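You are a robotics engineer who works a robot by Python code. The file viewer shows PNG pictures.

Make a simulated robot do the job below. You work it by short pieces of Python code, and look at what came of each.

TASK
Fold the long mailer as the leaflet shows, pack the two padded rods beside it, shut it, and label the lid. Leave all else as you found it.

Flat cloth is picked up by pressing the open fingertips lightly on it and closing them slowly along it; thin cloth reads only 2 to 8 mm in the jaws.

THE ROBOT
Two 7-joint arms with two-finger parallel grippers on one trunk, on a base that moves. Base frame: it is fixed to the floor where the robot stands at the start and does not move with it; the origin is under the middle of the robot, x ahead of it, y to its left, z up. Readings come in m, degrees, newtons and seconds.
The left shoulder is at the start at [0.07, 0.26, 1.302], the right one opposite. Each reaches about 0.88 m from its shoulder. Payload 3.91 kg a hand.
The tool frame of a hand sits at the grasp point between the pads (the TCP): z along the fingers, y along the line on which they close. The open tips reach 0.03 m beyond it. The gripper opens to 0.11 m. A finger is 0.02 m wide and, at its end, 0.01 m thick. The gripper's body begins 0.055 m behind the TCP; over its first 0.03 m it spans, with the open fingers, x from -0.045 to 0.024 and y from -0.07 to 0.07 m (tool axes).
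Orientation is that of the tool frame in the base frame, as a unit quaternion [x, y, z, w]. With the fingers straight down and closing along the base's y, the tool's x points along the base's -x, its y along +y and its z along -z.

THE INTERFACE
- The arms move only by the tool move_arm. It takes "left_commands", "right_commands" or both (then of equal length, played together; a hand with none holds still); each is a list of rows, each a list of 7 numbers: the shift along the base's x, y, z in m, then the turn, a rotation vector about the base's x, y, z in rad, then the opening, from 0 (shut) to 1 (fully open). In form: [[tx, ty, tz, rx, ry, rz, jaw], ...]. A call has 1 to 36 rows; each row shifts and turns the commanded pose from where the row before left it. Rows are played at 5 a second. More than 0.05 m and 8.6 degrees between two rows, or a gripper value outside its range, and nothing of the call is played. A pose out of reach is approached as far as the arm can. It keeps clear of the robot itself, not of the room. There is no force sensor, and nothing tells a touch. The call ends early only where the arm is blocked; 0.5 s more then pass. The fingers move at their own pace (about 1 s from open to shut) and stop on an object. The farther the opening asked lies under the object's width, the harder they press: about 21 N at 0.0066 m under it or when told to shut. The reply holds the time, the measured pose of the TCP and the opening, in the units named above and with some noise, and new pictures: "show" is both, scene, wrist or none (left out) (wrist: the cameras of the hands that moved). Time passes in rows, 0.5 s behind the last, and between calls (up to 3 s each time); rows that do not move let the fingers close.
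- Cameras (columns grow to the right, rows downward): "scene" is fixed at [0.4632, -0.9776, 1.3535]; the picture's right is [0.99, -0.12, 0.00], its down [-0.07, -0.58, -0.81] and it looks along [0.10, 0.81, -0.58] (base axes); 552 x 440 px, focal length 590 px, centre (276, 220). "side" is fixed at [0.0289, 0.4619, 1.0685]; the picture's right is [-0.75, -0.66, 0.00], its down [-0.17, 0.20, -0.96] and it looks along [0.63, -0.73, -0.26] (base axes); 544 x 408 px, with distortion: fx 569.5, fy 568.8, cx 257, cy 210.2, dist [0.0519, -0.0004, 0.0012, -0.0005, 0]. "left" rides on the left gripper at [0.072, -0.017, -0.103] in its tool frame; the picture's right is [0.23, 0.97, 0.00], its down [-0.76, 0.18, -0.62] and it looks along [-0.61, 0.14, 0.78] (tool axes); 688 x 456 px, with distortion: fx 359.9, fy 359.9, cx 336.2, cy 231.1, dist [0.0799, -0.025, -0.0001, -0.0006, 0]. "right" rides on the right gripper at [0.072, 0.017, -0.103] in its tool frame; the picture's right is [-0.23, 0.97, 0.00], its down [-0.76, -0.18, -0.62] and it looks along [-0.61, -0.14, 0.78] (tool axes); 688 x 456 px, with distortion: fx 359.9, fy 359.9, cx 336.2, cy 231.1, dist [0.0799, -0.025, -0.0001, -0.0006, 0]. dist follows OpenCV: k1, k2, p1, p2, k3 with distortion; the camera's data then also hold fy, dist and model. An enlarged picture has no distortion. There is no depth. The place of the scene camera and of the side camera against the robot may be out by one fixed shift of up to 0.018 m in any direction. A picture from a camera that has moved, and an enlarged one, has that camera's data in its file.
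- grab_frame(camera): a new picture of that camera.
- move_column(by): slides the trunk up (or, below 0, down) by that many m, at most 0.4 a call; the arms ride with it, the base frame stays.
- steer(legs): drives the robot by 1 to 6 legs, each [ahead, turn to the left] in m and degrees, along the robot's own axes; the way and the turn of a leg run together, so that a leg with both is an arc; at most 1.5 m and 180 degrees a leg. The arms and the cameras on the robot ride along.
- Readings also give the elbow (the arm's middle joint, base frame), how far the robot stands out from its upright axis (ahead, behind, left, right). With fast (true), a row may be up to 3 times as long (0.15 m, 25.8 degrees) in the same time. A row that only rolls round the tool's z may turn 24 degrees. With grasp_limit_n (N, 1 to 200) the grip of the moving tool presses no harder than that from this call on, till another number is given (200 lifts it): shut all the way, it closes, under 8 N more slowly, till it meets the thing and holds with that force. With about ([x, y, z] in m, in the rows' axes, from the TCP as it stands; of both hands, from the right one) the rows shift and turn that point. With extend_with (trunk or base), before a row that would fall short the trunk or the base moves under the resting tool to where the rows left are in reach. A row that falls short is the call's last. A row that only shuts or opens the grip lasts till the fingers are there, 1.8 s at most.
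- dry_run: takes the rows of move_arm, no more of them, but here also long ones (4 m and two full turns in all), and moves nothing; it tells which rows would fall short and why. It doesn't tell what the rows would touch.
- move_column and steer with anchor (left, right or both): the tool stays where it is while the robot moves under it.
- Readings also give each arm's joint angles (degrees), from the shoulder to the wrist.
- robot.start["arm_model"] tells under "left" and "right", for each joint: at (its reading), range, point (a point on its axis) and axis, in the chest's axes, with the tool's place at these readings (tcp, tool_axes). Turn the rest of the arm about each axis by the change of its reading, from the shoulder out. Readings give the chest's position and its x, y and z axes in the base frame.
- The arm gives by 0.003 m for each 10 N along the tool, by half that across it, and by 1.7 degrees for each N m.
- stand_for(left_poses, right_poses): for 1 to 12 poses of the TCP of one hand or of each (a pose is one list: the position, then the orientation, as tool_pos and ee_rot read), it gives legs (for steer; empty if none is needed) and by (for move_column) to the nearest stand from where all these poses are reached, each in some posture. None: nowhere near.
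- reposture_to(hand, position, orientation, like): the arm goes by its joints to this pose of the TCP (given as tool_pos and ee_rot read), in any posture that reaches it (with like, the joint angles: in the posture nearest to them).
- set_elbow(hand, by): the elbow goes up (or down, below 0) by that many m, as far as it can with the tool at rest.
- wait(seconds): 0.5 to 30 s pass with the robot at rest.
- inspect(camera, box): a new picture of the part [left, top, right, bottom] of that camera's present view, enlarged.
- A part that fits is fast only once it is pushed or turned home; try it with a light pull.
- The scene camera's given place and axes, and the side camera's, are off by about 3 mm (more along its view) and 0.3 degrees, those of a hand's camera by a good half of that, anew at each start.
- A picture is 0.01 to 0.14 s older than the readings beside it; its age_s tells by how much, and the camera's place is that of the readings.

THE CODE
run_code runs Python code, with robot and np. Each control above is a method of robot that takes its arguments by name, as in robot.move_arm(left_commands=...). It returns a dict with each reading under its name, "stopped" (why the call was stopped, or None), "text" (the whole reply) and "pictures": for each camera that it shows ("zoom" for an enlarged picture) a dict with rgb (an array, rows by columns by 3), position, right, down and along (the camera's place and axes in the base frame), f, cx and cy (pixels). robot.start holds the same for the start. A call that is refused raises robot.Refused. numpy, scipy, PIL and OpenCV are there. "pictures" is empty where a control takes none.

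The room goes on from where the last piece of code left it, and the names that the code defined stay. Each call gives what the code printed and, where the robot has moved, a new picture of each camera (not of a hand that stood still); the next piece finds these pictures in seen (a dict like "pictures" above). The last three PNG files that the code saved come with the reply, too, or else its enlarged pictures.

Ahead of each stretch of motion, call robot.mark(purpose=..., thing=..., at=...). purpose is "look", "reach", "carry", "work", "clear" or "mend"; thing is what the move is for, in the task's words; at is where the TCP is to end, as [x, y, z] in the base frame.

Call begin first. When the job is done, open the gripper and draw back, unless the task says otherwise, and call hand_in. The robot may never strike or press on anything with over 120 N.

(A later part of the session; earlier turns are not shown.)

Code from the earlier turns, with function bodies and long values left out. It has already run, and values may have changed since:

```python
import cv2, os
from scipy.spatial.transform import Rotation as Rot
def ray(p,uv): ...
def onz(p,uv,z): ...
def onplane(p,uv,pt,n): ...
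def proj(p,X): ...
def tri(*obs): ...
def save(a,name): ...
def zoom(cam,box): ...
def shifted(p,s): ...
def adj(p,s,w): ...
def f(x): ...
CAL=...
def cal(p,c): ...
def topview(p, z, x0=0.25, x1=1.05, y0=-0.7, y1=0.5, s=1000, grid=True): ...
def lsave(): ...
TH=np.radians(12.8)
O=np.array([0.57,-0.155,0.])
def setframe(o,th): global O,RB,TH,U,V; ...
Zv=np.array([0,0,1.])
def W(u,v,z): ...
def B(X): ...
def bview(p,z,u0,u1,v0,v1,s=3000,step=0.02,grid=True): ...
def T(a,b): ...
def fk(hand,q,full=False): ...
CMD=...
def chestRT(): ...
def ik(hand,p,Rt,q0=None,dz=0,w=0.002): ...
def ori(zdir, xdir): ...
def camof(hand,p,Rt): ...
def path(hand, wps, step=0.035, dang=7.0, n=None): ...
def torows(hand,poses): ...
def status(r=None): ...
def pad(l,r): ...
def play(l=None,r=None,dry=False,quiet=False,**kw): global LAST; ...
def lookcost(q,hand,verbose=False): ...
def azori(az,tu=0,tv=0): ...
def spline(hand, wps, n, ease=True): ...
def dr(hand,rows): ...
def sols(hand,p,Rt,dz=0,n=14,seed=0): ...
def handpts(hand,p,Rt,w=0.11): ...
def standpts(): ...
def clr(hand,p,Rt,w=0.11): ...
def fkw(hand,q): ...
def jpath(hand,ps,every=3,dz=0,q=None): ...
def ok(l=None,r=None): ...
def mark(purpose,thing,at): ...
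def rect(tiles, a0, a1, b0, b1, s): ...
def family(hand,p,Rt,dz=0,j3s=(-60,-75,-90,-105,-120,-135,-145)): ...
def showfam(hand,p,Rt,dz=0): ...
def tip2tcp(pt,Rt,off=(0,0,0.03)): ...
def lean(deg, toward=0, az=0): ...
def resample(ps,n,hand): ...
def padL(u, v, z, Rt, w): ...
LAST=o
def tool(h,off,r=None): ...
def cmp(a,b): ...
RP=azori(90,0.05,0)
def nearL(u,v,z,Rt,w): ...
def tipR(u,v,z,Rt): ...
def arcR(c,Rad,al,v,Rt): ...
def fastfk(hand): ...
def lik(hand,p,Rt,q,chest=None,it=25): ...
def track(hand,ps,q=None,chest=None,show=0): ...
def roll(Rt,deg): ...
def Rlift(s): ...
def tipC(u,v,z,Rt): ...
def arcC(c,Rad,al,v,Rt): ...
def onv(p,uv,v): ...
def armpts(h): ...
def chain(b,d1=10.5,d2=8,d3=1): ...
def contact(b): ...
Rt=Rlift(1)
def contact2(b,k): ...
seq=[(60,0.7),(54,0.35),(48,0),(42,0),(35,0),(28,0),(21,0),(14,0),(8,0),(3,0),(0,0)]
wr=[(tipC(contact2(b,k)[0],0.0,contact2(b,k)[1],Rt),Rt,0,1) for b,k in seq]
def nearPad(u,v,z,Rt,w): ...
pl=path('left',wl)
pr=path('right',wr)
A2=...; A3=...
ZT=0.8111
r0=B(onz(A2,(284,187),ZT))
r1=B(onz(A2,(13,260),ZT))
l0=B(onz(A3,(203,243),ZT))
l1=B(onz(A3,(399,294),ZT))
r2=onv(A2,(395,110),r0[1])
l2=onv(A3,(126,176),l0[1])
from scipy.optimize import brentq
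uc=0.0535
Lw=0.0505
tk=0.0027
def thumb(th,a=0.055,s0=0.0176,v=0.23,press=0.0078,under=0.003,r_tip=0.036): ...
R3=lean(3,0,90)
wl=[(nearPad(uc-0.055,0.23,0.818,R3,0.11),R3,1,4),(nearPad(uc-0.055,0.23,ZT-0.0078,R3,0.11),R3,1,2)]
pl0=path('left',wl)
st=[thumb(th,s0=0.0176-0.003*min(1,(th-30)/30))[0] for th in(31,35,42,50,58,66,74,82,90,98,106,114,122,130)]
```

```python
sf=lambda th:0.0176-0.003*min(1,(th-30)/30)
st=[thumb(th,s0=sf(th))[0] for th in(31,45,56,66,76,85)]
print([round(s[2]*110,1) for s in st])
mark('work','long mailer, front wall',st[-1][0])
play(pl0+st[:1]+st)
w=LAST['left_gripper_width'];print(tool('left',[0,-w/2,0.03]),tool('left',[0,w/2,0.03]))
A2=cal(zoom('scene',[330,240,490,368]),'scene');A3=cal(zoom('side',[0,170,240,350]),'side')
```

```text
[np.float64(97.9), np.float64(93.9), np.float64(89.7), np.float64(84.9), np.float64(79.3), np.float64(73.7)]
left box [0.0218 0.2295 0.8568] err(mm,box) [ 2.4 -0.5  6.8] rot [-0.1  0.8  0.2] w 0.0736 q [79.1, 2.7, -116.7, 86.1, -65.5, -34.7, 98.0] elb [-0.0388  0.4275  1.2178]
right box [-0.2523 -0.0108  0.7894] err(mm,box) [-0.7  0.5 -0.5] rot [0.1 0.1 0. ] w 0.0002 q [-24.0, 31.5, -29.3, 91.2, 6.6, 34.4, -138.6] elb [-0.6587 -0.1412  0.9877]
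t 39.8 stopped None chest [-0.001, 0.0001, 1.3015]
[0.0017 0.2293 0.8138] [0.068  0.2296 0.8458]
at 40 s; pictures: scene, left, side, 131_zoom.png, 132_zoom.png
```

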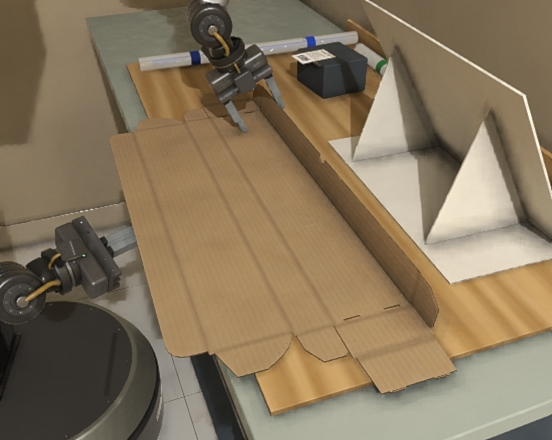

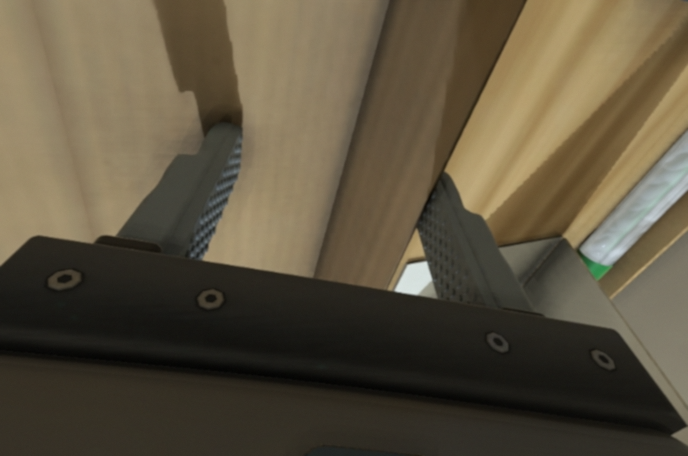

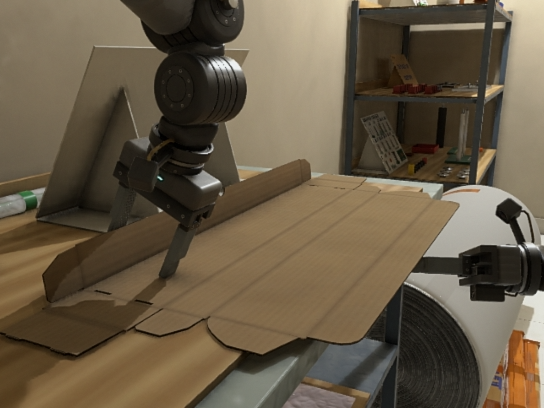

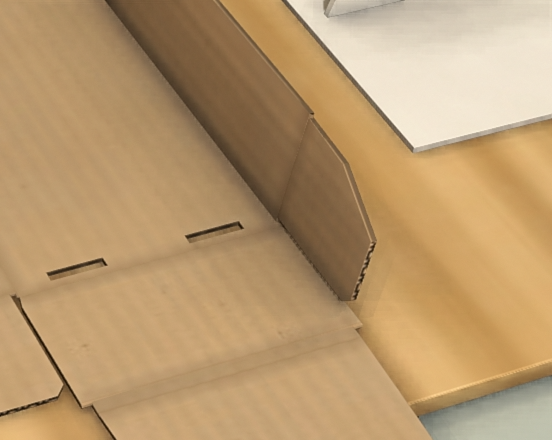

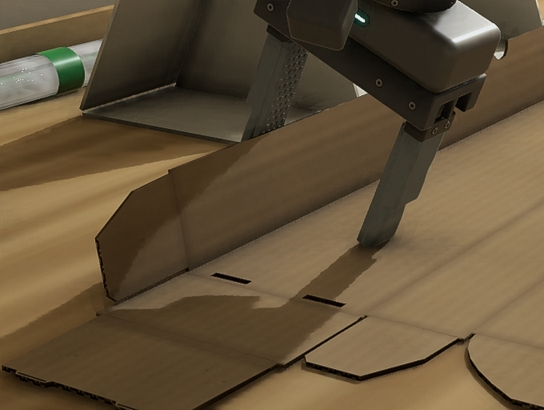

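```python
def wallang(p,uv_base,uv_top):
    b=B(onz(p,uv_base,ZT));t=onv(p,uv_top,b[1]);return b,t,round(float(np.degrees(np.arctan2(t[2]-ZT,t[0]-b[0]))),1)
print(wallang(A2,(279,221),(311,116)),wallang(A3,(188,269),(170,171)))
st=[thumb(th,s0=0.016,under=0.002)[0] for th in(94,103,112,121,130)]
mark('work','long mailer, front wall',st[-1][0])
play(st)
w=LAST['left_gripper_width'];print(tool('left',[0,-w/2,0.03]),tool('left',[0,w/2,0.03]))
A2=cal(zoom('scene',[330,240,490,368]),'scene');A3=cal(zoom('side',[0,170,240,350]),'side')
```

```text
(array([ 0.0579, -0.3035,  0.8111]), array([ 0.0634, -0.3035,  0.8612]), 83.8) (array([0.0559, 0.3034, 0.8111]), array([0.0625, 0.3034, 0.8607]), 82.4)
left box [0.0001 0.2288 0.852 ] err(mm,box) [ 2.7 -1.2  8.3] rot [-0.1 -0.4  0. ] w 0.0391 q [76.7, -2.4, -121.5, 90.1, -73.2, -48.9, 113.2] elb [-0.0544  0.3983  1.1972]
right box [-0.2525 -0.0108  0.7895] err(mm,box) [-0.9  0.4 -0.4] rot [0.1 0.1 0. ] w 0.0002 q [-24.1, 31.5, -29.3, 91.4, 6.6, 34.3, -138.6] elb [-0.6621 -0.1425  0.9871]
t 41.2 stopped None chest [-0.0011, -0.0003, 1.3017]
[0.0028 0.2287 0.8163] [0.0339 0.2288 0.8401]
at 41 s; pictures: scene, left, side, 135_zoom.png, 136_zoom.png
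```

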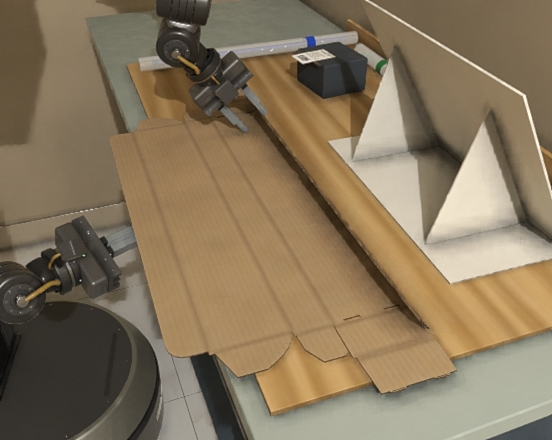

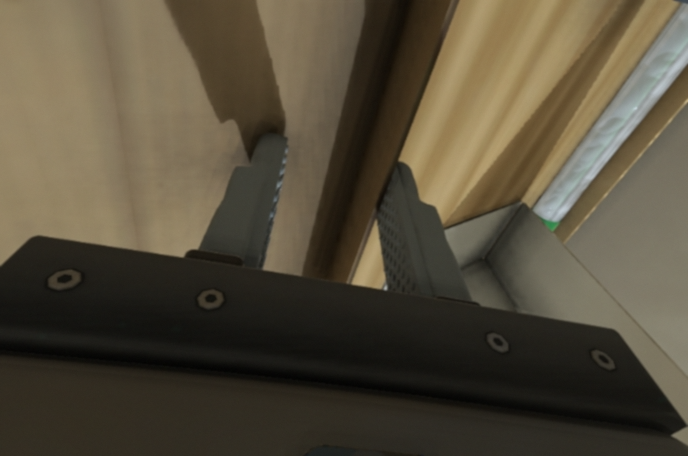

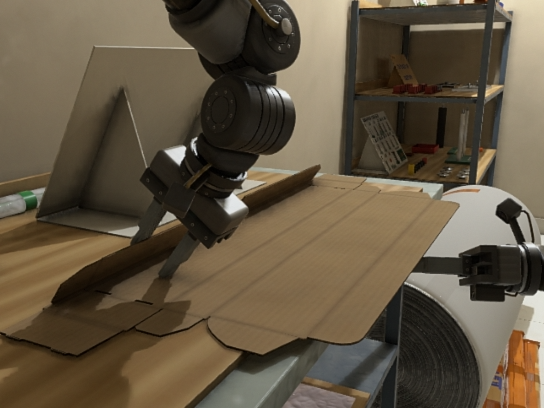

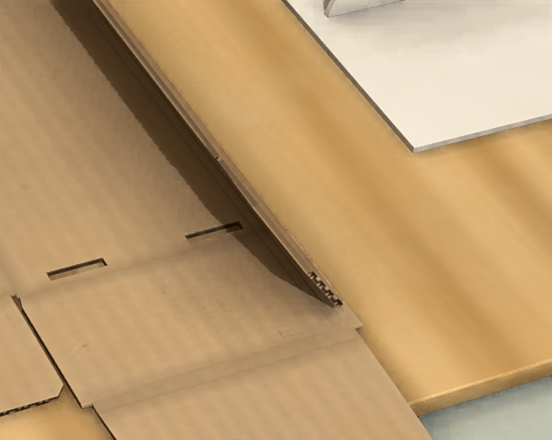

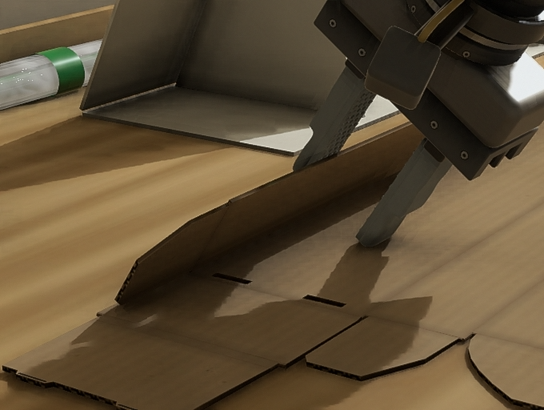

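```python
print(onv(A2,(217,158),-0.3035),onv(A3,(228,203),0.3034))
st=[thumb(th,s0=0.016,under=0.0)[0] for th in(112,95,80,68)]
mark('work','long mailer, front wall',st[-1][0])
play(st)
A2=cal(zoom('scene',[330,240,490,368]),'scene');A3=cal(zoom('side',[0,170,240,350]),'side')
```

```text
[ 0.0267 -0.3035  0.852 ] [0.0265 0.3034 0.8507]
left box [0.0309 0.2295 0.8553] err(mm,box) [ 1.5 -0.5  7.3] rot [-0.2  0.5 -0.4] w 0.0854 q [79.7, 4.0, -115.2, 81.7, -63.2, -25.5, 91.1] elb [-0.0332  0.4363  1.2222]
right box [-0.2526 -0.011   0.7894] err(mm,box) [-1.1  0.2 -0.5] rot [0.1 0.1 0. ] w 0.0002 q [-24.1, 31.6, -29.3, 91.5, 6.6, 34.2, -138.6] elb [-0.6621 -0.1425  0.9871]
t 42.3 stopped None chest [-0.0012, -0.0006, 1.3015]
at 42 s; pictures: scene, left, side, 139_zoom.png, 140_zoom.png
```

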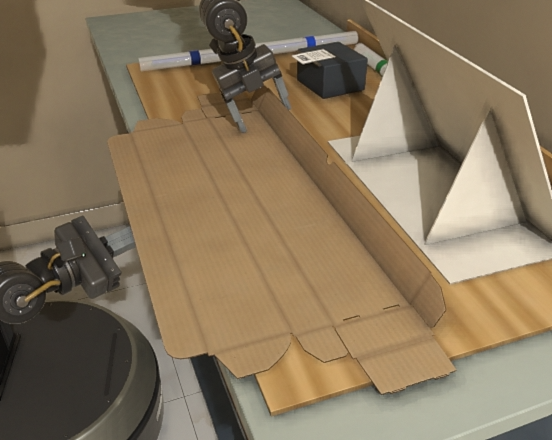

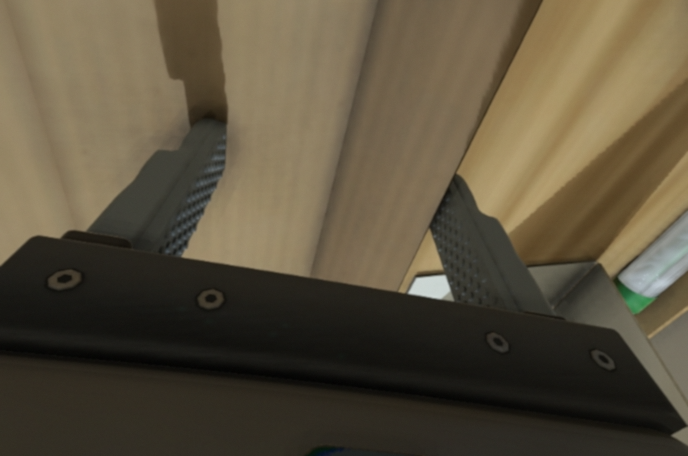

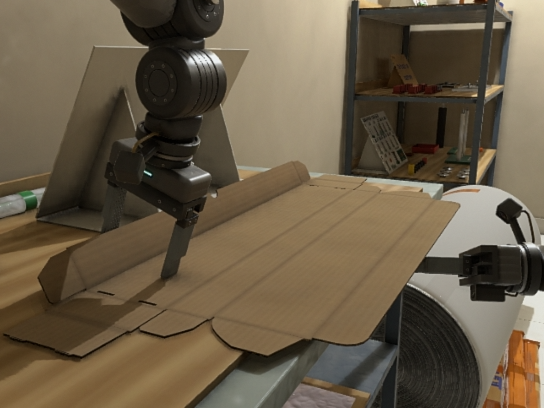

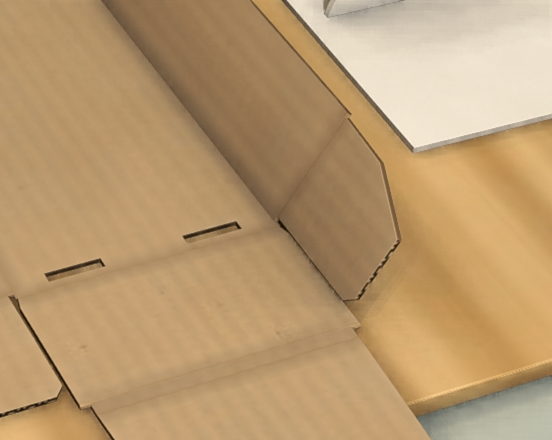

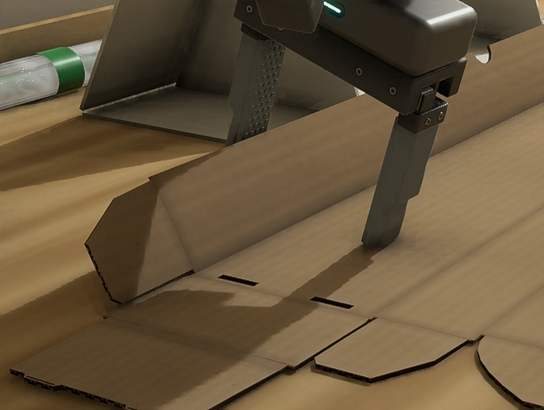

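```python
print(wallang(A2,(278,221),(349,116)),wallang(A3,(192,272),(151,179)))
w=LAST['left_gripper_width'];print(tool('left',[0,-w/2,0.03]),tool('left',[0,w/2,0.03]),tool('left',[0,w/2,0.01]))
z=zoom('left',[390,120,540,270]);z=zoom('scene',[250,70,320,126])
```

```text
(array([ 0.0576, -0.3034,  0.8111]), array([ 0.0799, -0.3034,  0.8563]), 63.7) (array([0.0515, 0.3053, 0.8111]), array([0.0737, 0.3053, 0.8553]), 63.3)
[0.0002 0.2295 0.8131] [0.081  0.2291 0.8407] [0.0745 0.2292 0.8597]
at 42 s; pictures: 142_zoom.png, 143_zoom.png
```

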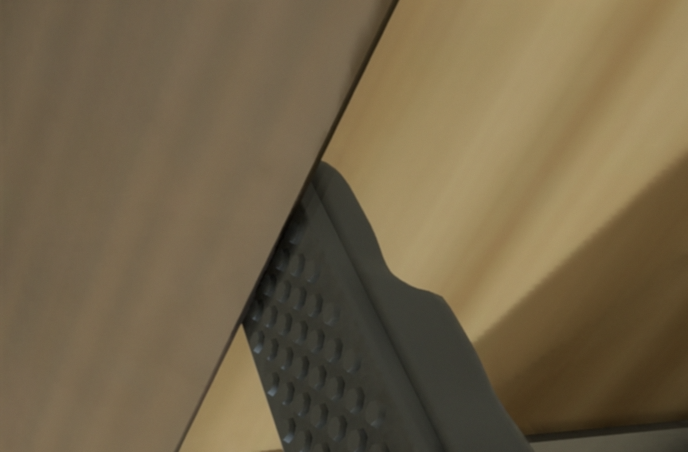

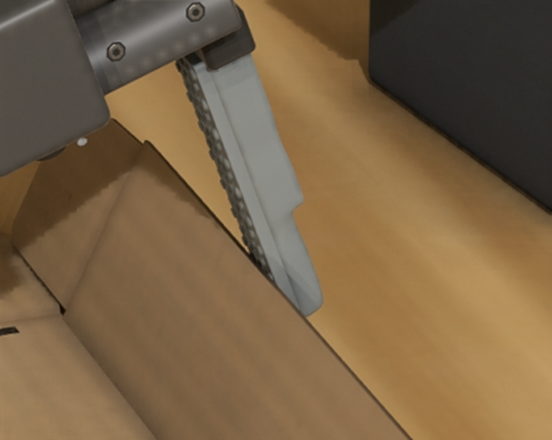

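```python
R8=lean(12,0,90)
wl=[(nearPad(uc-0.055,0.23,ZT+0.001-0.0065,R8,0.11),R8,1,3)]
mark('work','long mailer, front wall',wl[-1][0])
play(path('left',wl))
A2=cal(zoom('scene',[330,240,490,368]),'scene');A3=cal(zoom('side',[0,170,240,350]),'side')
```

```text
left box [0.0455 0.2292 0.853 ] err(mm,box) [-0.6 -0.8  6.6] rot [-0.3  0.9 -0.2] w 0.1092 q [79.9, 3.7, -114.8, 73.0, -61.2, -13.5, 83.3] elb [-0.0355  0.4342  1.2214]
right box [-0.2528 -0.0108  0.7897] err(mm,box) [-1.2  0.5 -0.2] rot [ 0.1  0.1 -0. ] w 0.0002 q [-24.0, 31.5, -29.3, 91.2, 6.6, 34.4, -138.6] elb [-0.658  -0.1412  0.9892]
t 43.3 stopped None chest [-0.0017, -0.001, 1.3018]
at 43 s; pictures: scene, left, side, 145_zoom.png, 146_zoom.png
```

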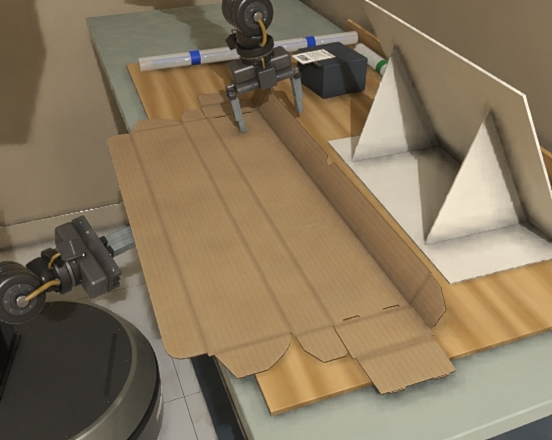

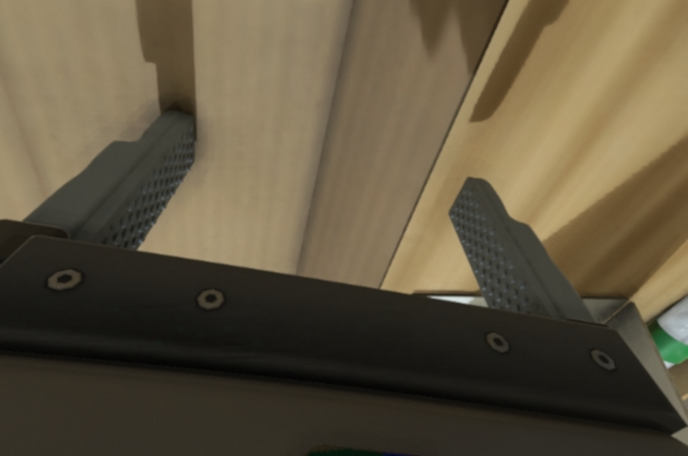

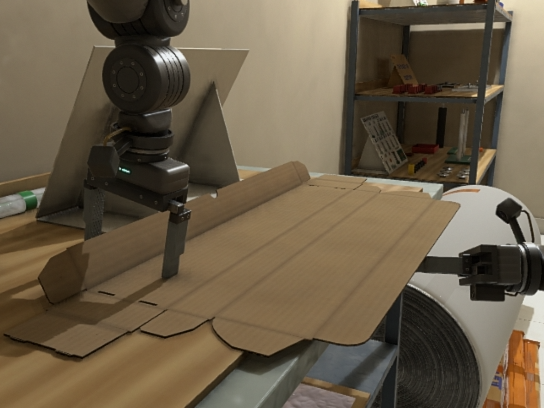

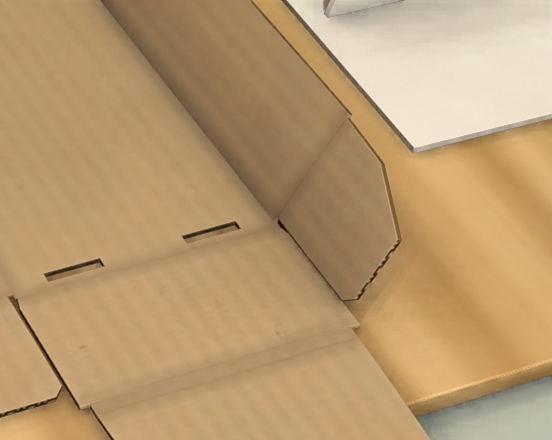

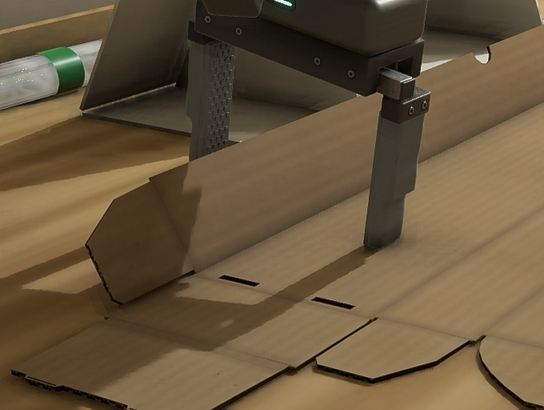

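```python
save(bview(seen['left'],ZT,-0.03,0.10,0.19,0.30,5000,0.01),'t1.png')
w=LAST['left_gripper_width'];print(tool('left',[0,-w/2,0.03]),tool('left',[0,w/2,0.03]))
print([B(onz(A2,uv,ZT)) for uv in[(278,221),(10,296),(184,235),(238,222)]],[B(onz(A3,uv,ZT)) for uv in[(375,318),(219,278),(258,284)]])
```

```text
[-0.0023  0.2291  0.813 ] [0.1049 0.2289 0.8341]
[array([ 0.0576, -0.3034,  0.8111]), array([-0.052 , -0.3053,  0.8111]), array([ 0.0211, -0.2983,  0.8111]), array([ 0.0433, -0.2989,  0.8111])] [array([-0.0584,  0.3047,  0.8111]), array([0.0348, 0.3045, 0.8111]), array([0.0134, 0.301 , 0.8111])]
at 43 s; pictures: t1.png
```

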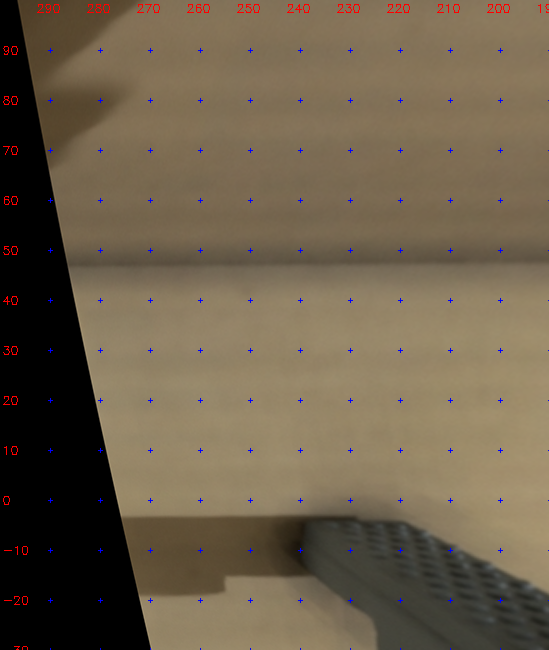

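```python
uc=0.0495
def fixjaw(ps,j0,mn=0.0032/0.11):
    out=[];j=j0
    for p,R,jj in ps:
        if abs(jj-j)>=mn: j=jj
        out.append((p,R,j))
    return out
Ra=lean(15,0,90)
pre=[(nearPad(-0.005,0.23,ZT+0.003,Ra,0.104),Ra,0.104/0.11),(nearPad(-0.0105,0.23,ZT+0.003,Ra,0.098),Ra,0.098/0.11)]
st=[thumb(th,a=0.060,s0=0.016,under=0.001,press=0.007)[0] for th in(62,74,86,98,110,122,134,146,156,164,171,171,171,171)]
st=fixjaw(pre+st,1.0);print([round(s[2]*110,1) for s in st])
if ok(st):
    mark('work','long mailer, front wall',st[-1][0]);play(st)
    w=LAST['left_gripper_width'];print(tool('left',[0,-w/2,0.03]),tool('left',[0,w/2,0.03]))
    A2=cal(zoom('scene',[330,250,490,378]),'scene');A3=cal(zoom('side',[0,190,240,370]),'side')
```

```text
[104.0, 98.0, np.float64(93.3), np.float64(86.7), np.float64(79.0), np.float64(70.4), np.float64(61.0), np.float64(50.9), np.float64(43.3), np.float64(36.1), np.float64(30.7), np.float64(27.1), np.float64(27.1), np.float64(27.1), np.float64(27.1), np.float64(27.1)]
16 rows: every row is in reach
left box [-0.0038  0.2294  0.8538] err(mm,box) [ 2.1 -0.6 15.8] rot [-0.3 -2.7  0.3] w 0.0302 q [79.0, 3.6, -114.9, 86.8, -65.8, -27.2, 97.1] elb [-0.0367  0.435   1.2172]
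right box [-0.2555 -0.0102  0.791 ] err(mm,box) [-4.   1.   1.1] rot [ 0.1 -0.   0. ] w 0.0002 q [-24.0, 31.5, -29.3, 91.3, 6.6, 34.3, -138.6] elb [-0.6591 -0.1412  0.9871]
t 46.6 stopped None chest [-0.003, 0.0004, 1.3014]
[-0.0089  0.2292  0.8206] [0.0198 0.2294 0.8299]
at 47 s; pictures: scene, left, side, 150_zoom.png, 151_zoom.png
```

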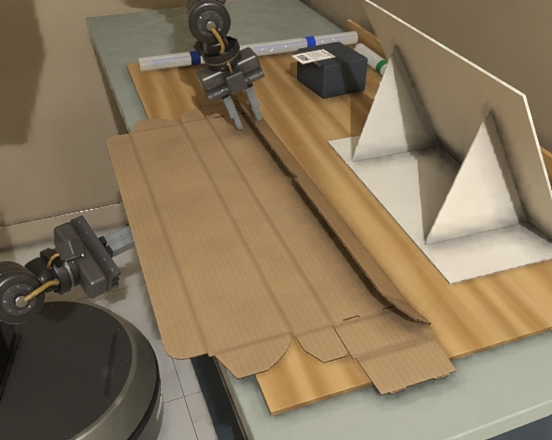

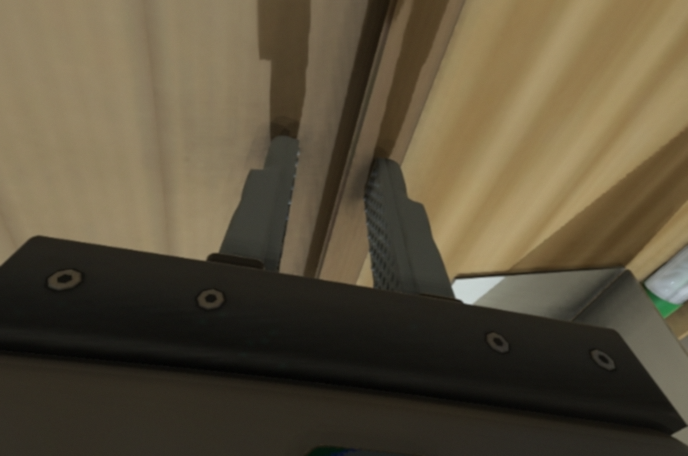

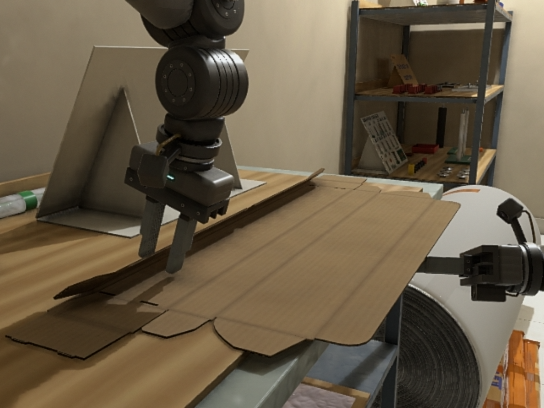

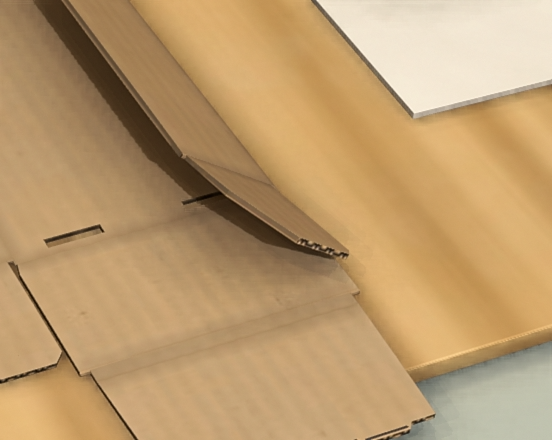

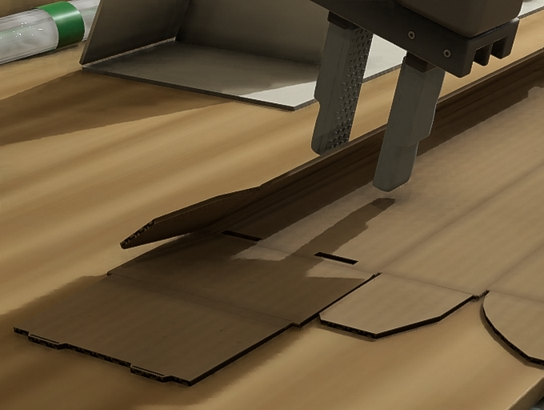

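```python
print(onv(A2,(185,156),-0.3035))
st=[thumb(th,a=0.060,s0=0.016,under=0.0,press=0.004)[0] for th in(150,132,114,96,80,64)]
st=fixjaw(st,CMD['left'][2])
mark('work','long mailer, front wall',st[-1][0]);play(st)
A2=cal(zoom('scene',[330,240,490,368]),'scene');A3=cal(zoom('side',[0,170,240,350]),'side')
```

```text
[ 0.0154 -0.3035  0.8399]
Traceback (most recent call last):
  File "code57", line 5, in <module>
    mark('work','long mailer, front wall',st[-1][0]);play(st)
                                                     ~~~~^^^^
  File "code12", line 60, in play
    o=robot.move_arm(**a,**kw);LAST=o
Refused: row 1 steps farther than a row can; nothing moved
at 47 s; pictures: scene, side
```

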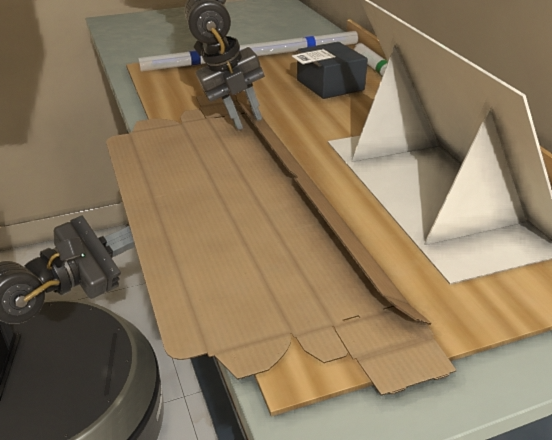

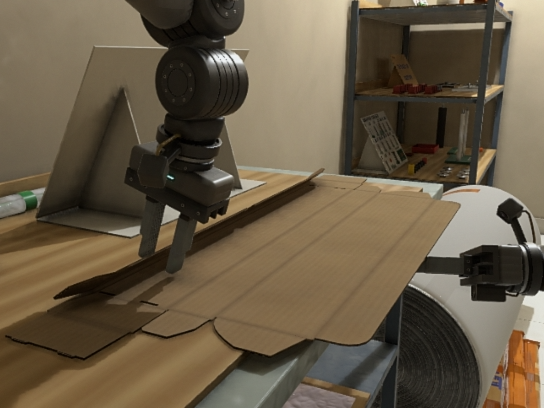

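```python
st=[]
for u,z,tl,w in[(0.019,0.828,17,0.031),(0.026,0.840,17,0.040),(0.045,0.848,15,0.055),(0.068,0.849,12,0.07),(0.092,0.848,8,0.08)]:
    Rt=lean(tl,0,90);st.append((padL(u,0.23,z,Rt,w),Rt,w/0.11))
mark('work','long mailer, front wall',st[-1][0]);play(st)
A2=cal(zoom('scene',[330,240,490,368]),'scene');A3=cal(zoom('side',[0,170,240,350]),'side')
```

```text
left box [0.048  0.2302 0.8714] err(mm,box) [-0.2  0.2 -0.7] rot [ 0.2 -0.1 -0.2] w 0.08 q [81.7, 4.1, -112.9, 72.5, -64.3, -9.1, 82.4] elb [-0.0332  0.438   1.2361]
right box [-0.2545 -0.0118  0.7881] err(mm,box) [-2.9 -0.6 -1.8] rot [0.1 0.1 0. ] w 0.0002 q [-24.0, 31.5, -29.3, 91.2, 6.6, 34.4, -138.6] elb [-0.6626 -0.1428  0.9899]
t 48.8 stopped None chest [0.0014, -0.0011, 1.302]
at 49 s; pictures: scene, left, side, 156_zoom.png, 157_zoom.png
```

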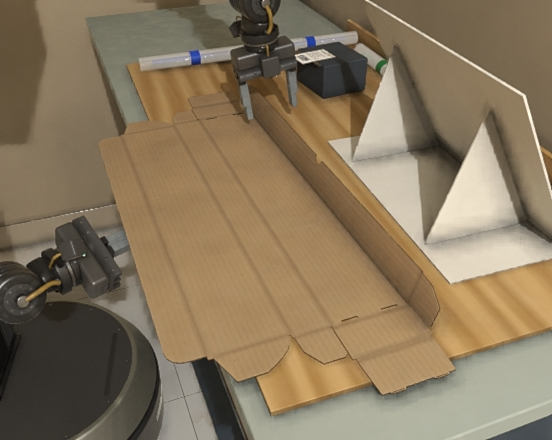

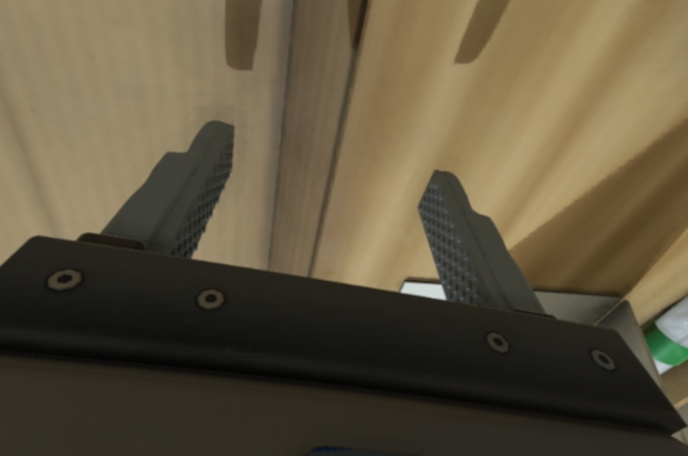

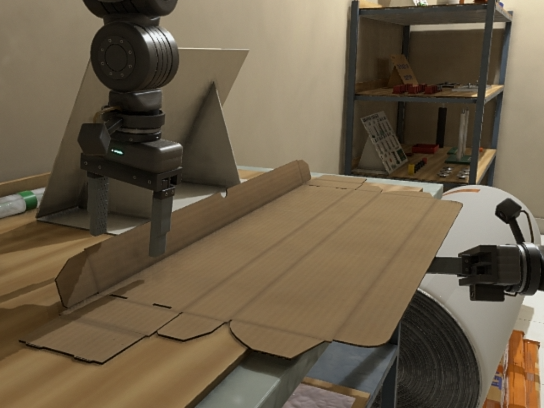

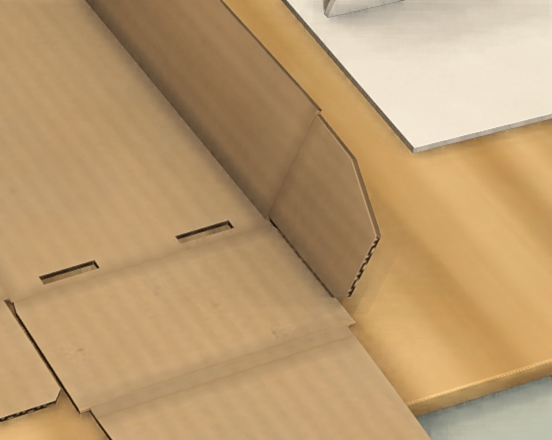

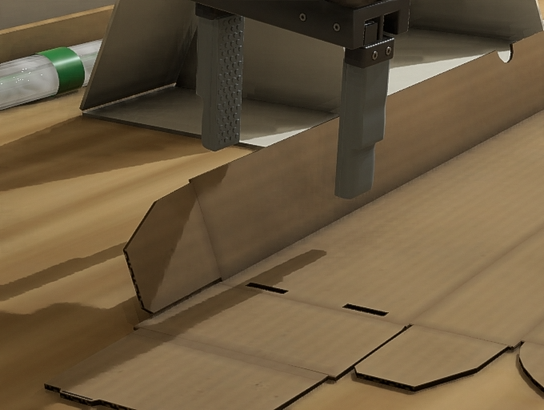

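```python
print(wallang(A2,(270,218),(319,111)),wallang(A3,(220,279),(191,181)))
print([B(onz(A2,uv,ZT)) for uv in[(270,218),(7,300)]],[B(onz(A3,uv,ZT)) for uv in[(221,279),(411,325)]])
HW,HL=0.0538,0.3043;HF,HB,LD,TK=0.0510,0.0525,0.1035,0.0465;HO,ST,HI=0.0545,0.0055,0.0515
MS=dict(u=0,v=0,yaw=0,F=73,Bk=0,Ld=0,Tk=0,eFL=0,eFR=0,eBL=0,eBR=0,oL=0,sL=0,iL=0,oR=0,sR=0,iR=0,dL=0,dR=0,z=0.8098)
def rot_about(p,ax,deg):
    Rm=Rot.from_rotvec(np.array(ax,float)*np.radians(deg)).as_matrix();T=np.eye(4);T[:3,:3]=Rm;T[:3,3]=np.array(p)-Rm@np.array(p,float);return T
def model(m):
    T0=rot_about([0,0,0],[0,0,1],m['yaw']);T0[:3,3]=[m['u'],m['v'],m['z']]
    out={};TT={}
    def add(n,T,poly): P=np.array([[a,b,0,1] for a,b in poly]);out[n]=(P@T.T)[:,:3];TT[n]=T
    rect=lambda a,b,c,d:[(a,c),(b,c),(b,d),(a,d)]
    add('bot',T0,rect(-HW,HW,-HL,HL))
    TF=T0@rot_about([HW,0,0],[0,-1,0],m['F']);add('F',TF,rect(HW,HW+HF,-HL,HL))
    TB=T0@rot_about([-HW,0,0],[0,1,0],m['Bk']);add('Bk',TB,rect(-HW-HB,-HW,-HL,HL))
    a=-HW-HB;TL=TB@rot_about([a,0,0],[0,1,0],m['Ld']);add('Ld',TL,rect(a-LD,a,-0.297,0.297))
    b=a-LD;TT_=TL@rot_about([b,0,0],[0,1,0],m['Tk']);add('Tk',TT_,[(b,0.293),(b-0.025,0.293),(b-0.04,0.286),(b-TK,0.27),(b-TK,-0.27),(b-0.04,-0.286),(b-0.025,-0.293),(b,-0.293)])
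    for s,n in((1,'L'),(-1,'R')):
        for g,Tp,k in((1,TF,'eF'),(-1,TB,'eB')):
            add(k+n,Tp@rot_about([0,s*HL,0],[s,0,0],m[k+n]),[(g*(HW+0.002),s*HL),(g*(HW+0.002),s*(HL+0.045)),(g*(HW+0.005),s*(HL+0.0485)),(g*(HW+0.034),s*(HL+0.0485)),(g*(HW+0.049),s*(HL+0.024)),(g*(HW+0.050),s*HL)])
        To=T0@rot_about([0,s*HL,0],[s,0,0],m['o'+n]);add('o'+n,To,rect(-0.054,0.054,s*HL,s*(HL+HO)))
        Ts=To@rot_about([0,s*(HL+HO),0],[s,0,0],m['s'+n]);add('s'+n,Ts,rect(-0.051,0.051,s*(HL+HO),s*(HL+HO+ST)))
        y=HL+HO+ST;Ti=Ts@rot_about([0,s*y,0],[s,0,0],m['i'+n]);e=y+HI
        add('i'+n,Ti,[(-0.051,s*y),(0.051,s*y),(0.0475,s*e),(0.037,s*e),(0.036,s*(e+0.003)),(0.02,s*(e+0.003)),(0.019,s*e),(-0.019,s*e),(-0.02,s*(e+0.003)),(-0.036,s*(e+0.003)),(-0.037,s*e),(-0.0475,s*e)])
        add('d'+n,TL@rot_about([0,s*0.297,0],[s,0,0],m['d'+n]),[(a-0.002,s*0.297),(a-0.012,s*0.314),(a-0.028,s*0.329),(a-0.046,s*0.341),(a-0.082,s*0.341),(a-0.098,s*0.297)])
        for g in(1,-1): add('slot%s%d'%(n,g),T0,rect(g*0.017,g*0.039,s*0.298,s*0.302))
    return out
def Wn(P): P=np.atleast_2d(P);return O+P[:,:1]*U+P[:,1:2]*V+P[:,2:3]*Zv
def over(p,m=None,sc=2,only=None):
    im=cv2.resize(np.ascontiguousarray(p['rgb']),None,fx=sc,fy=sc,interpolation=cv2.INTER_CUBIC)
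    for n,P in model(m or MS).items():
        if only and not any(n.startswith(o) for o in only): continue
        Q=np.concatenate([np.linspace(P[i],P[(i+1)%len(P)],24) for i in range(len(P))]);X=Wn(Q)
        c=X-p['position'];good=(c@p['along'])>0.55*np.linalg.norm(c,axis=1);uv=(proj(p,X)+0.5)*sc-0.5
        for i in range(len(uv)-1):
            if good[i] and good[i+1] and np.abs(uv[i:i+2]).max()<5000: cv2.line(im,tuple(np.round(uv[i]*8).astype(int)),tuple(np.round(uv[i+1]*8).astype(int)),(0,255,255),1,cv2.LINE_AA,3)
    return im
r=(B(onz(A2,(270,218),ZT))+B(onz(A2,(7,300),ZT)))/2;l=(B(onz(A3,(221,279),ZT))+B(onz(A3,(411,325),ZT)))/2
MS.update(u=(r[0]+l[0])/2,v=(r[1]+l[1])/2,yaw=np.degrees(np.arctan2(r[0]-l[0],l[1]-r[1])));print(MS)
save(np.hstack([over(A2)[:820],over(A3)])[:,200:2000],'t1.png');save(over(cal(seen['scene'],'scene')),'t2.png');save(over(seen['left']),'t3.png')
```

```text
(array([ 0.0556, -0.301 ,  0.8111]), array([ 0.0683, -0.301 ,  0.8601]), 75.4) (array([0.0335, 0.3051, 0.8111]), array([0.0474, 0.3051, 0.8587]), 73.7)
[array([ 0.0556, -0.301 ,  0.8111]), array([-0.0538, -0.3067,  0.8111])] [array([0.0331, 0.3049, 0.8111]), array([-0.0768,  0.3029,  0.8111])]
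{'u': np.float64(-0.010478480198569421), 'v': np.float64(4.509064612923108e-05), 'yaw': np.float64(2.1409460505860505), 'F': 73, 'Bk': 0, 'Ld': 0, 'Tk': 0, 'eFL': 0, 'eFR': 0, 'eBL': 0, 'eBR': 0, 'oL': 0, 'sL': 0, 'iL': 0, 'oR': 0, 'sR': 0, 'iR': 0, 'dL': 0, 'dR': 0, 'z': 0.8098}
at 49 s; pictures: t1.png, t2.png, t3.png
```

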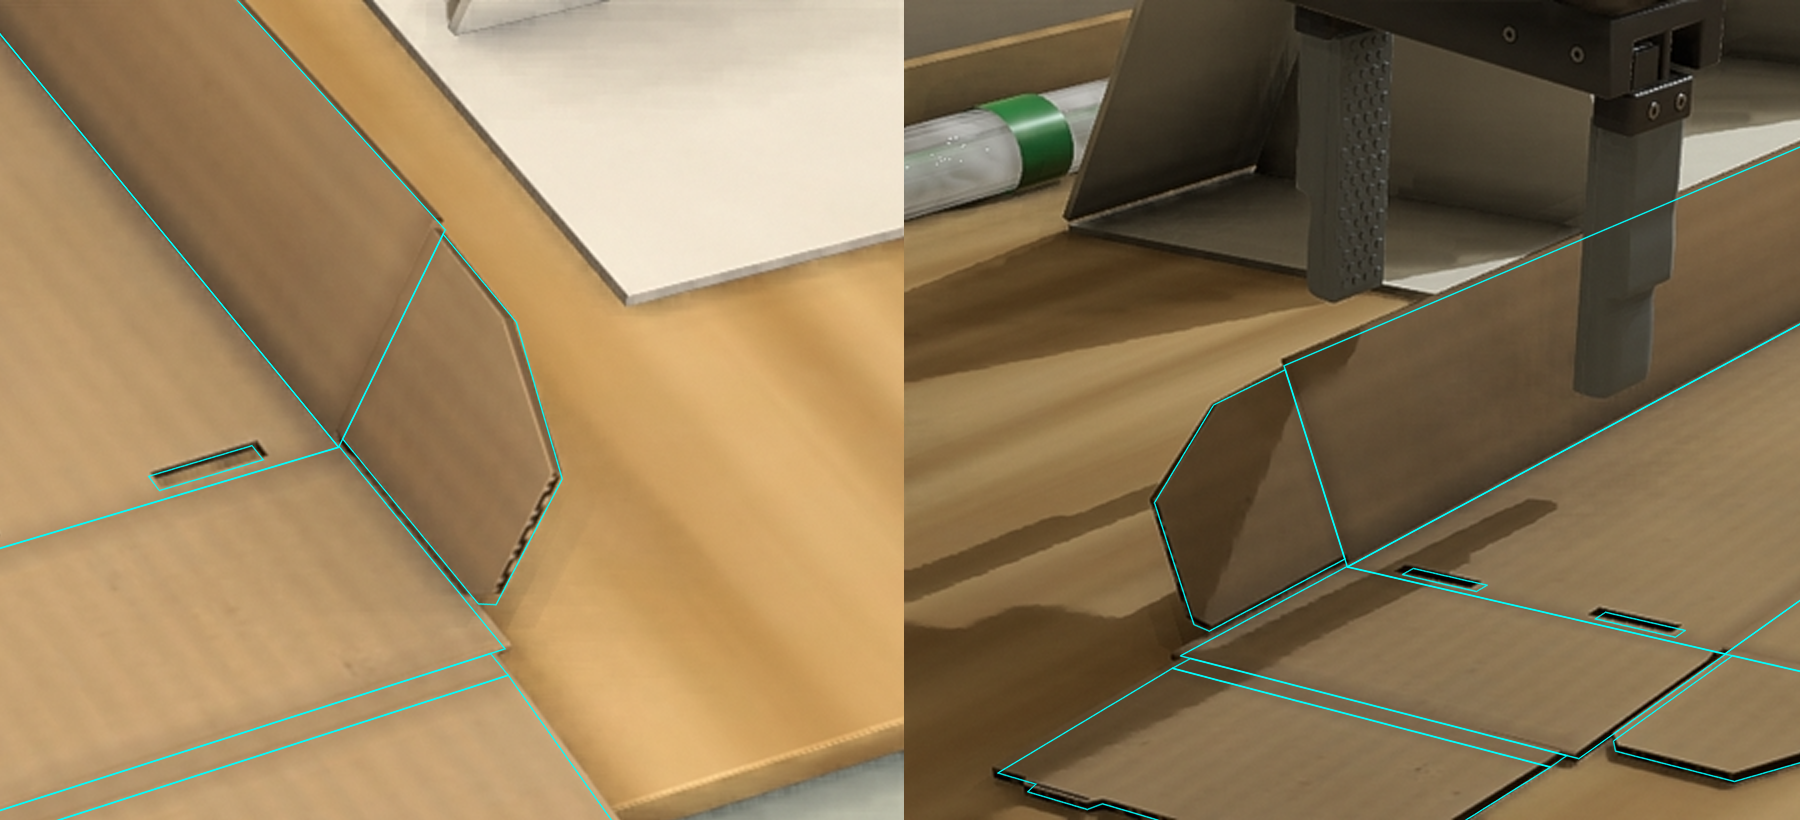

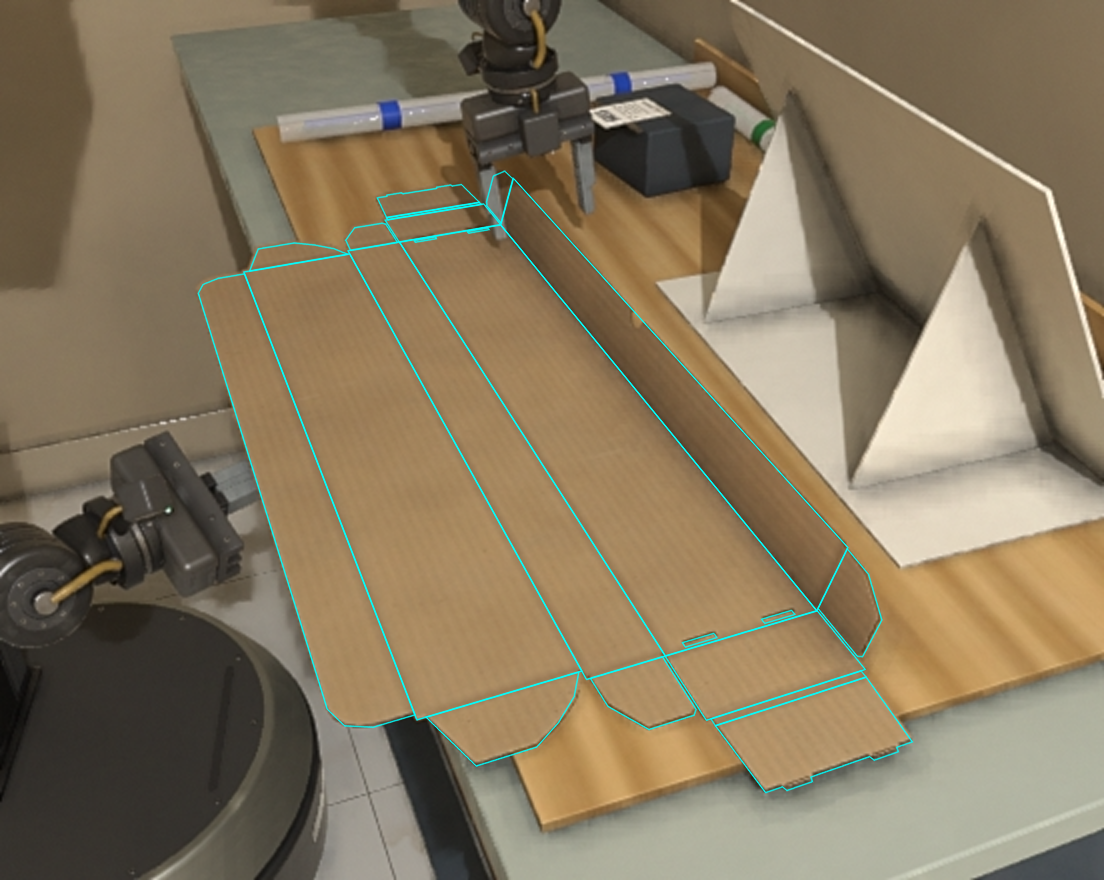

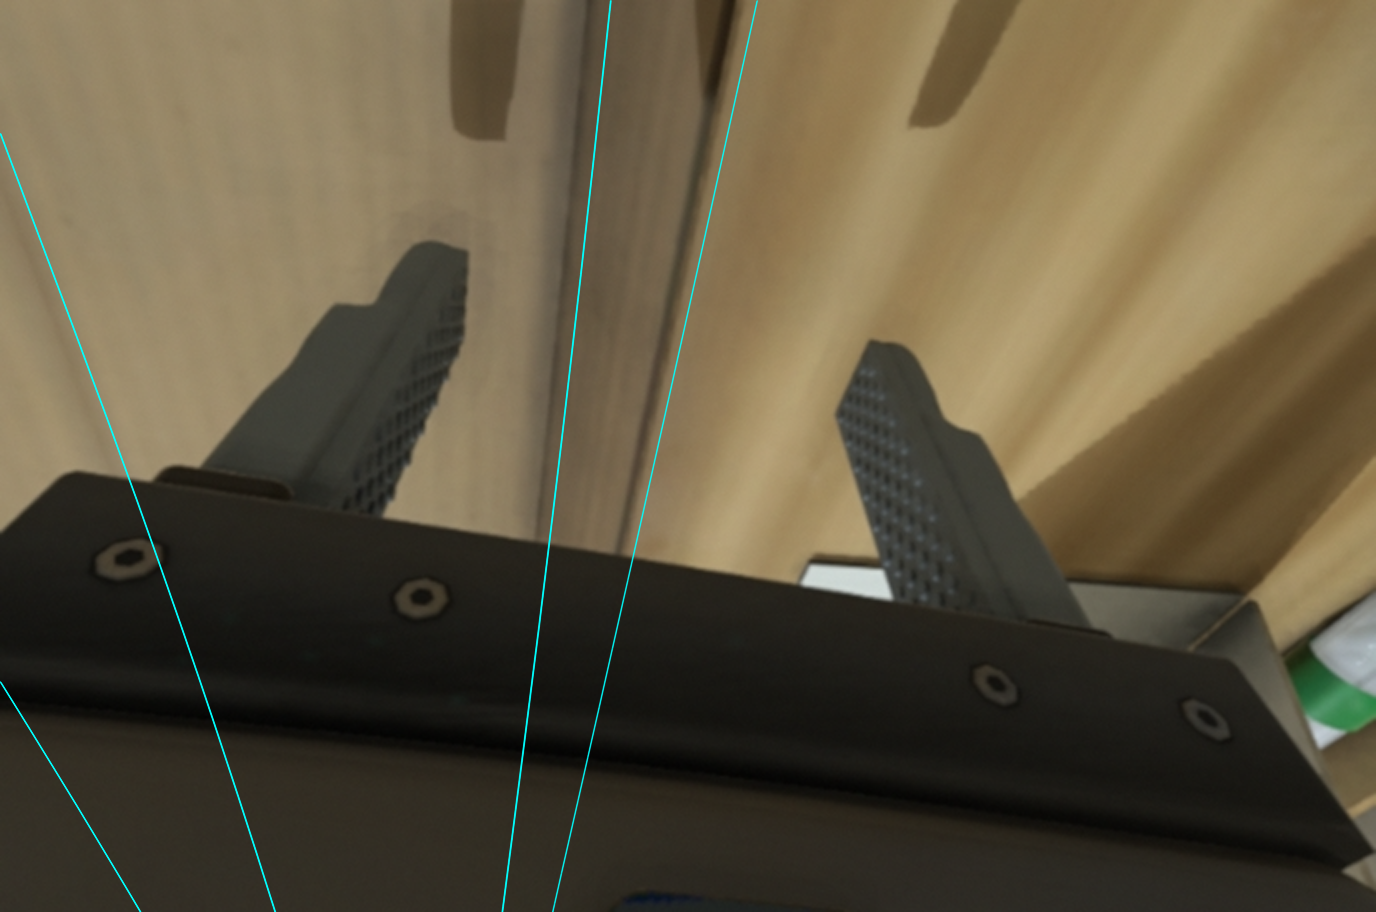

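```python
CAL['side']=(CAL['side'][0]-0.0015*U,CAL['side'][1])
MS.update(u=-0.0115,yaw=2.25,F=73)
def bw(u,v,z):
    a=np.radians(MS['yaw']);return W(MS['u']+u*np.cos(a)-v*np.sin(a),MS['v']+u*np.sin(a)+v*np.cos(a),z)
def bb(X):
    p=B(X)-[MS['u'],MS['v'],0];a=np.radians(MS['yaw']);return np.array([p[0]*np.cos(a)+p[1]*np.sin(a),-p[0]*np.sin(a)+p[1]*np.cos(a),p[2]])
def br(Rt): return Rot.from_rotvec([0,0,np.radians(MS['yaw'])])*Rt
def btool(h,off): return bb(np.array(LAST[h+'_tool_pos'])+Rot.from_quat(LAST[h+'_ee_rot']).apply(off))
RE=br(lean(12,-90,90))
pE=tip2tcp(bw(0,0.392,ZT-0.006),RE,(0.01,0,0.03))
pl=spline('left',[(pE+[0,0,0.065]+0.045*U-0.05*V,br(lean(8,-90,90)),0.68),(pE+[0,0,0.03],RE,0.55),(pE,RE,0.55)],10)
def Rpush(l): return br(roll(lean(l,20,20),25))
pr=spline('right',[(tip2tcp(bw(-0.228,0.16,0.788),Rpush(90)),Rpush(90),0)],10)
ok(pl,pr);E,M_,D,Q=track('right',pr,show=5);track('left',pl,show=3)
def lidpt(th,r,Rt):
    # lid contact at distance r from the back crease; curl of the lid crease included
    cu=np.radians(12*max(0,(r-HB))/r*min(1,th/15));t=np.radians(th)
    p=np.array([-HW,0.8098])+HB*np.array([-np.cos(t),np.sin(t)])+(r-HB)*np.array([-np.cos(t+cu),np.sin(t+cu)])
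    n=np.array([-np.sin(t+cu),0,-np.cos(t+cu)]);nw=Rot.from_rotvec([0,0,TH+np.radians(MS['yaw'])]).apply(n)
    cs=Rt.apply([[x,y,0.03] for x in(-0.009,0.009) for y in(-0.009,0.009)])
    off=-(cs@nw).min()-(-(Rt.apply([0,0,0.03])@nw))
    return tip2tcp(bw(p[0],0.16,p[1])+nw*(0.0014+off),Rt)
BK=[(2,0.174,90),(10,0.174,90),(22,0.172,90),(35,0.17,90),(48,0.168,90),(61,0.163,90),(74,0.155,87),(87,0.143,82),(99,0.128,76),(110,0.112,70),(120,0.098,64),(129,0.087,58),(136,0.08,54),(140,0.078,52)]
pb=[(lidpt(th,r,Rpush(l)),Rpush(l),0) for th,r,l in BK]
track('right',pb,q=Q[-1],show=2);ok(None,pr+pb)
print([round(np.linalg.norm(pb[i+1][0]-pb[i][0]),3) for i in range(len(pb)-1)])
```

```text
10 rows: every row is in reach
1 [ -24.   30.  -30.   92.    7.   33. -140.] 0.0 elb [-0.66 -0.14  0.99] stand 0.364
6 [ -25.   24.  -36.   94.    8.   30. -148.] 0.0 elb [-0.67 -0.1   0.97] stand 0.372
10 [ -26.   19.  -40.   93.   10.   29. -154.] 0.0 elb [-0.67 -0.06  0.96] stand 0.39
1 [  83.   10. -111.   79.  -64.   -9.   83.] 0.0 elb [-0.02  0.47  1.24] stand 0.118
4 [  84.   23. -109.   92.  -62.   -8.   83.] 0.0 elb [-0.02  0.56  1.25] stand 0.176
7 [  81.   34. -109.  104.  -58.  -11.   82.] 0.0 elb [-0.04  0.63  1.24] stand 0.249
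10 [  74.   37. -111.  103.  -50.  -16.   75.] 0.0 elb [-0.05  0.65  1.21] stand 0.289
1 [ -27.   20.  -40.   97.   10.   26. -154.] 0.0 elb [-0.68 -0.06  0.97] stand 0.39
3 [ -29.   23.  -40.  113.   10.   13. -155.] 0.0 elb [-0.69 -0.08  0.98] stand 0.38
5 [ -23.   21.  -39.  123.    8.   -2. -154.] 0.0 elb [-0.65 -0.08  0.96] stand 0.348
7 [ -12.   17.  -38.  122.    6.  -15. -151.] 0.0 elb [-0.58 -0.07  0.94] stand 0.29
9 [  -2.   14.  -38.  117.    1.  -31. -145.] 0.0 elb [-0.52 -0.06  0.93] stand 0.23
11 [   4.   13.  -38.  112.   -4.  -43. -140.] 0.0 elb [-0.47 -0.06  0.93] stand 0.198
13 [   9.   11.  -38.  108.  -12.  -53. -133.] 0.0 elb [-0.44 -0.06  0.94] stand 0.186
14 [  10.   10.  -37.  107.  -14.  -55. -132.] 0.0 elb [-0.44 -0.06  0.94] stand 0.183
24 rows: every row is in reach
[np.float64(0.035), np.float64(0.043), np.float64(0.04), np.float64(0.04), np.float64(0.038), np.float64(0.037), np.float64(0.035), np.float64(0.03), np.float64(0.025), np.float64(0.019), np.float64(0.014), np.float64(0.01), np.float64(0.005)]
at 49 s; pictures: scene, side
```

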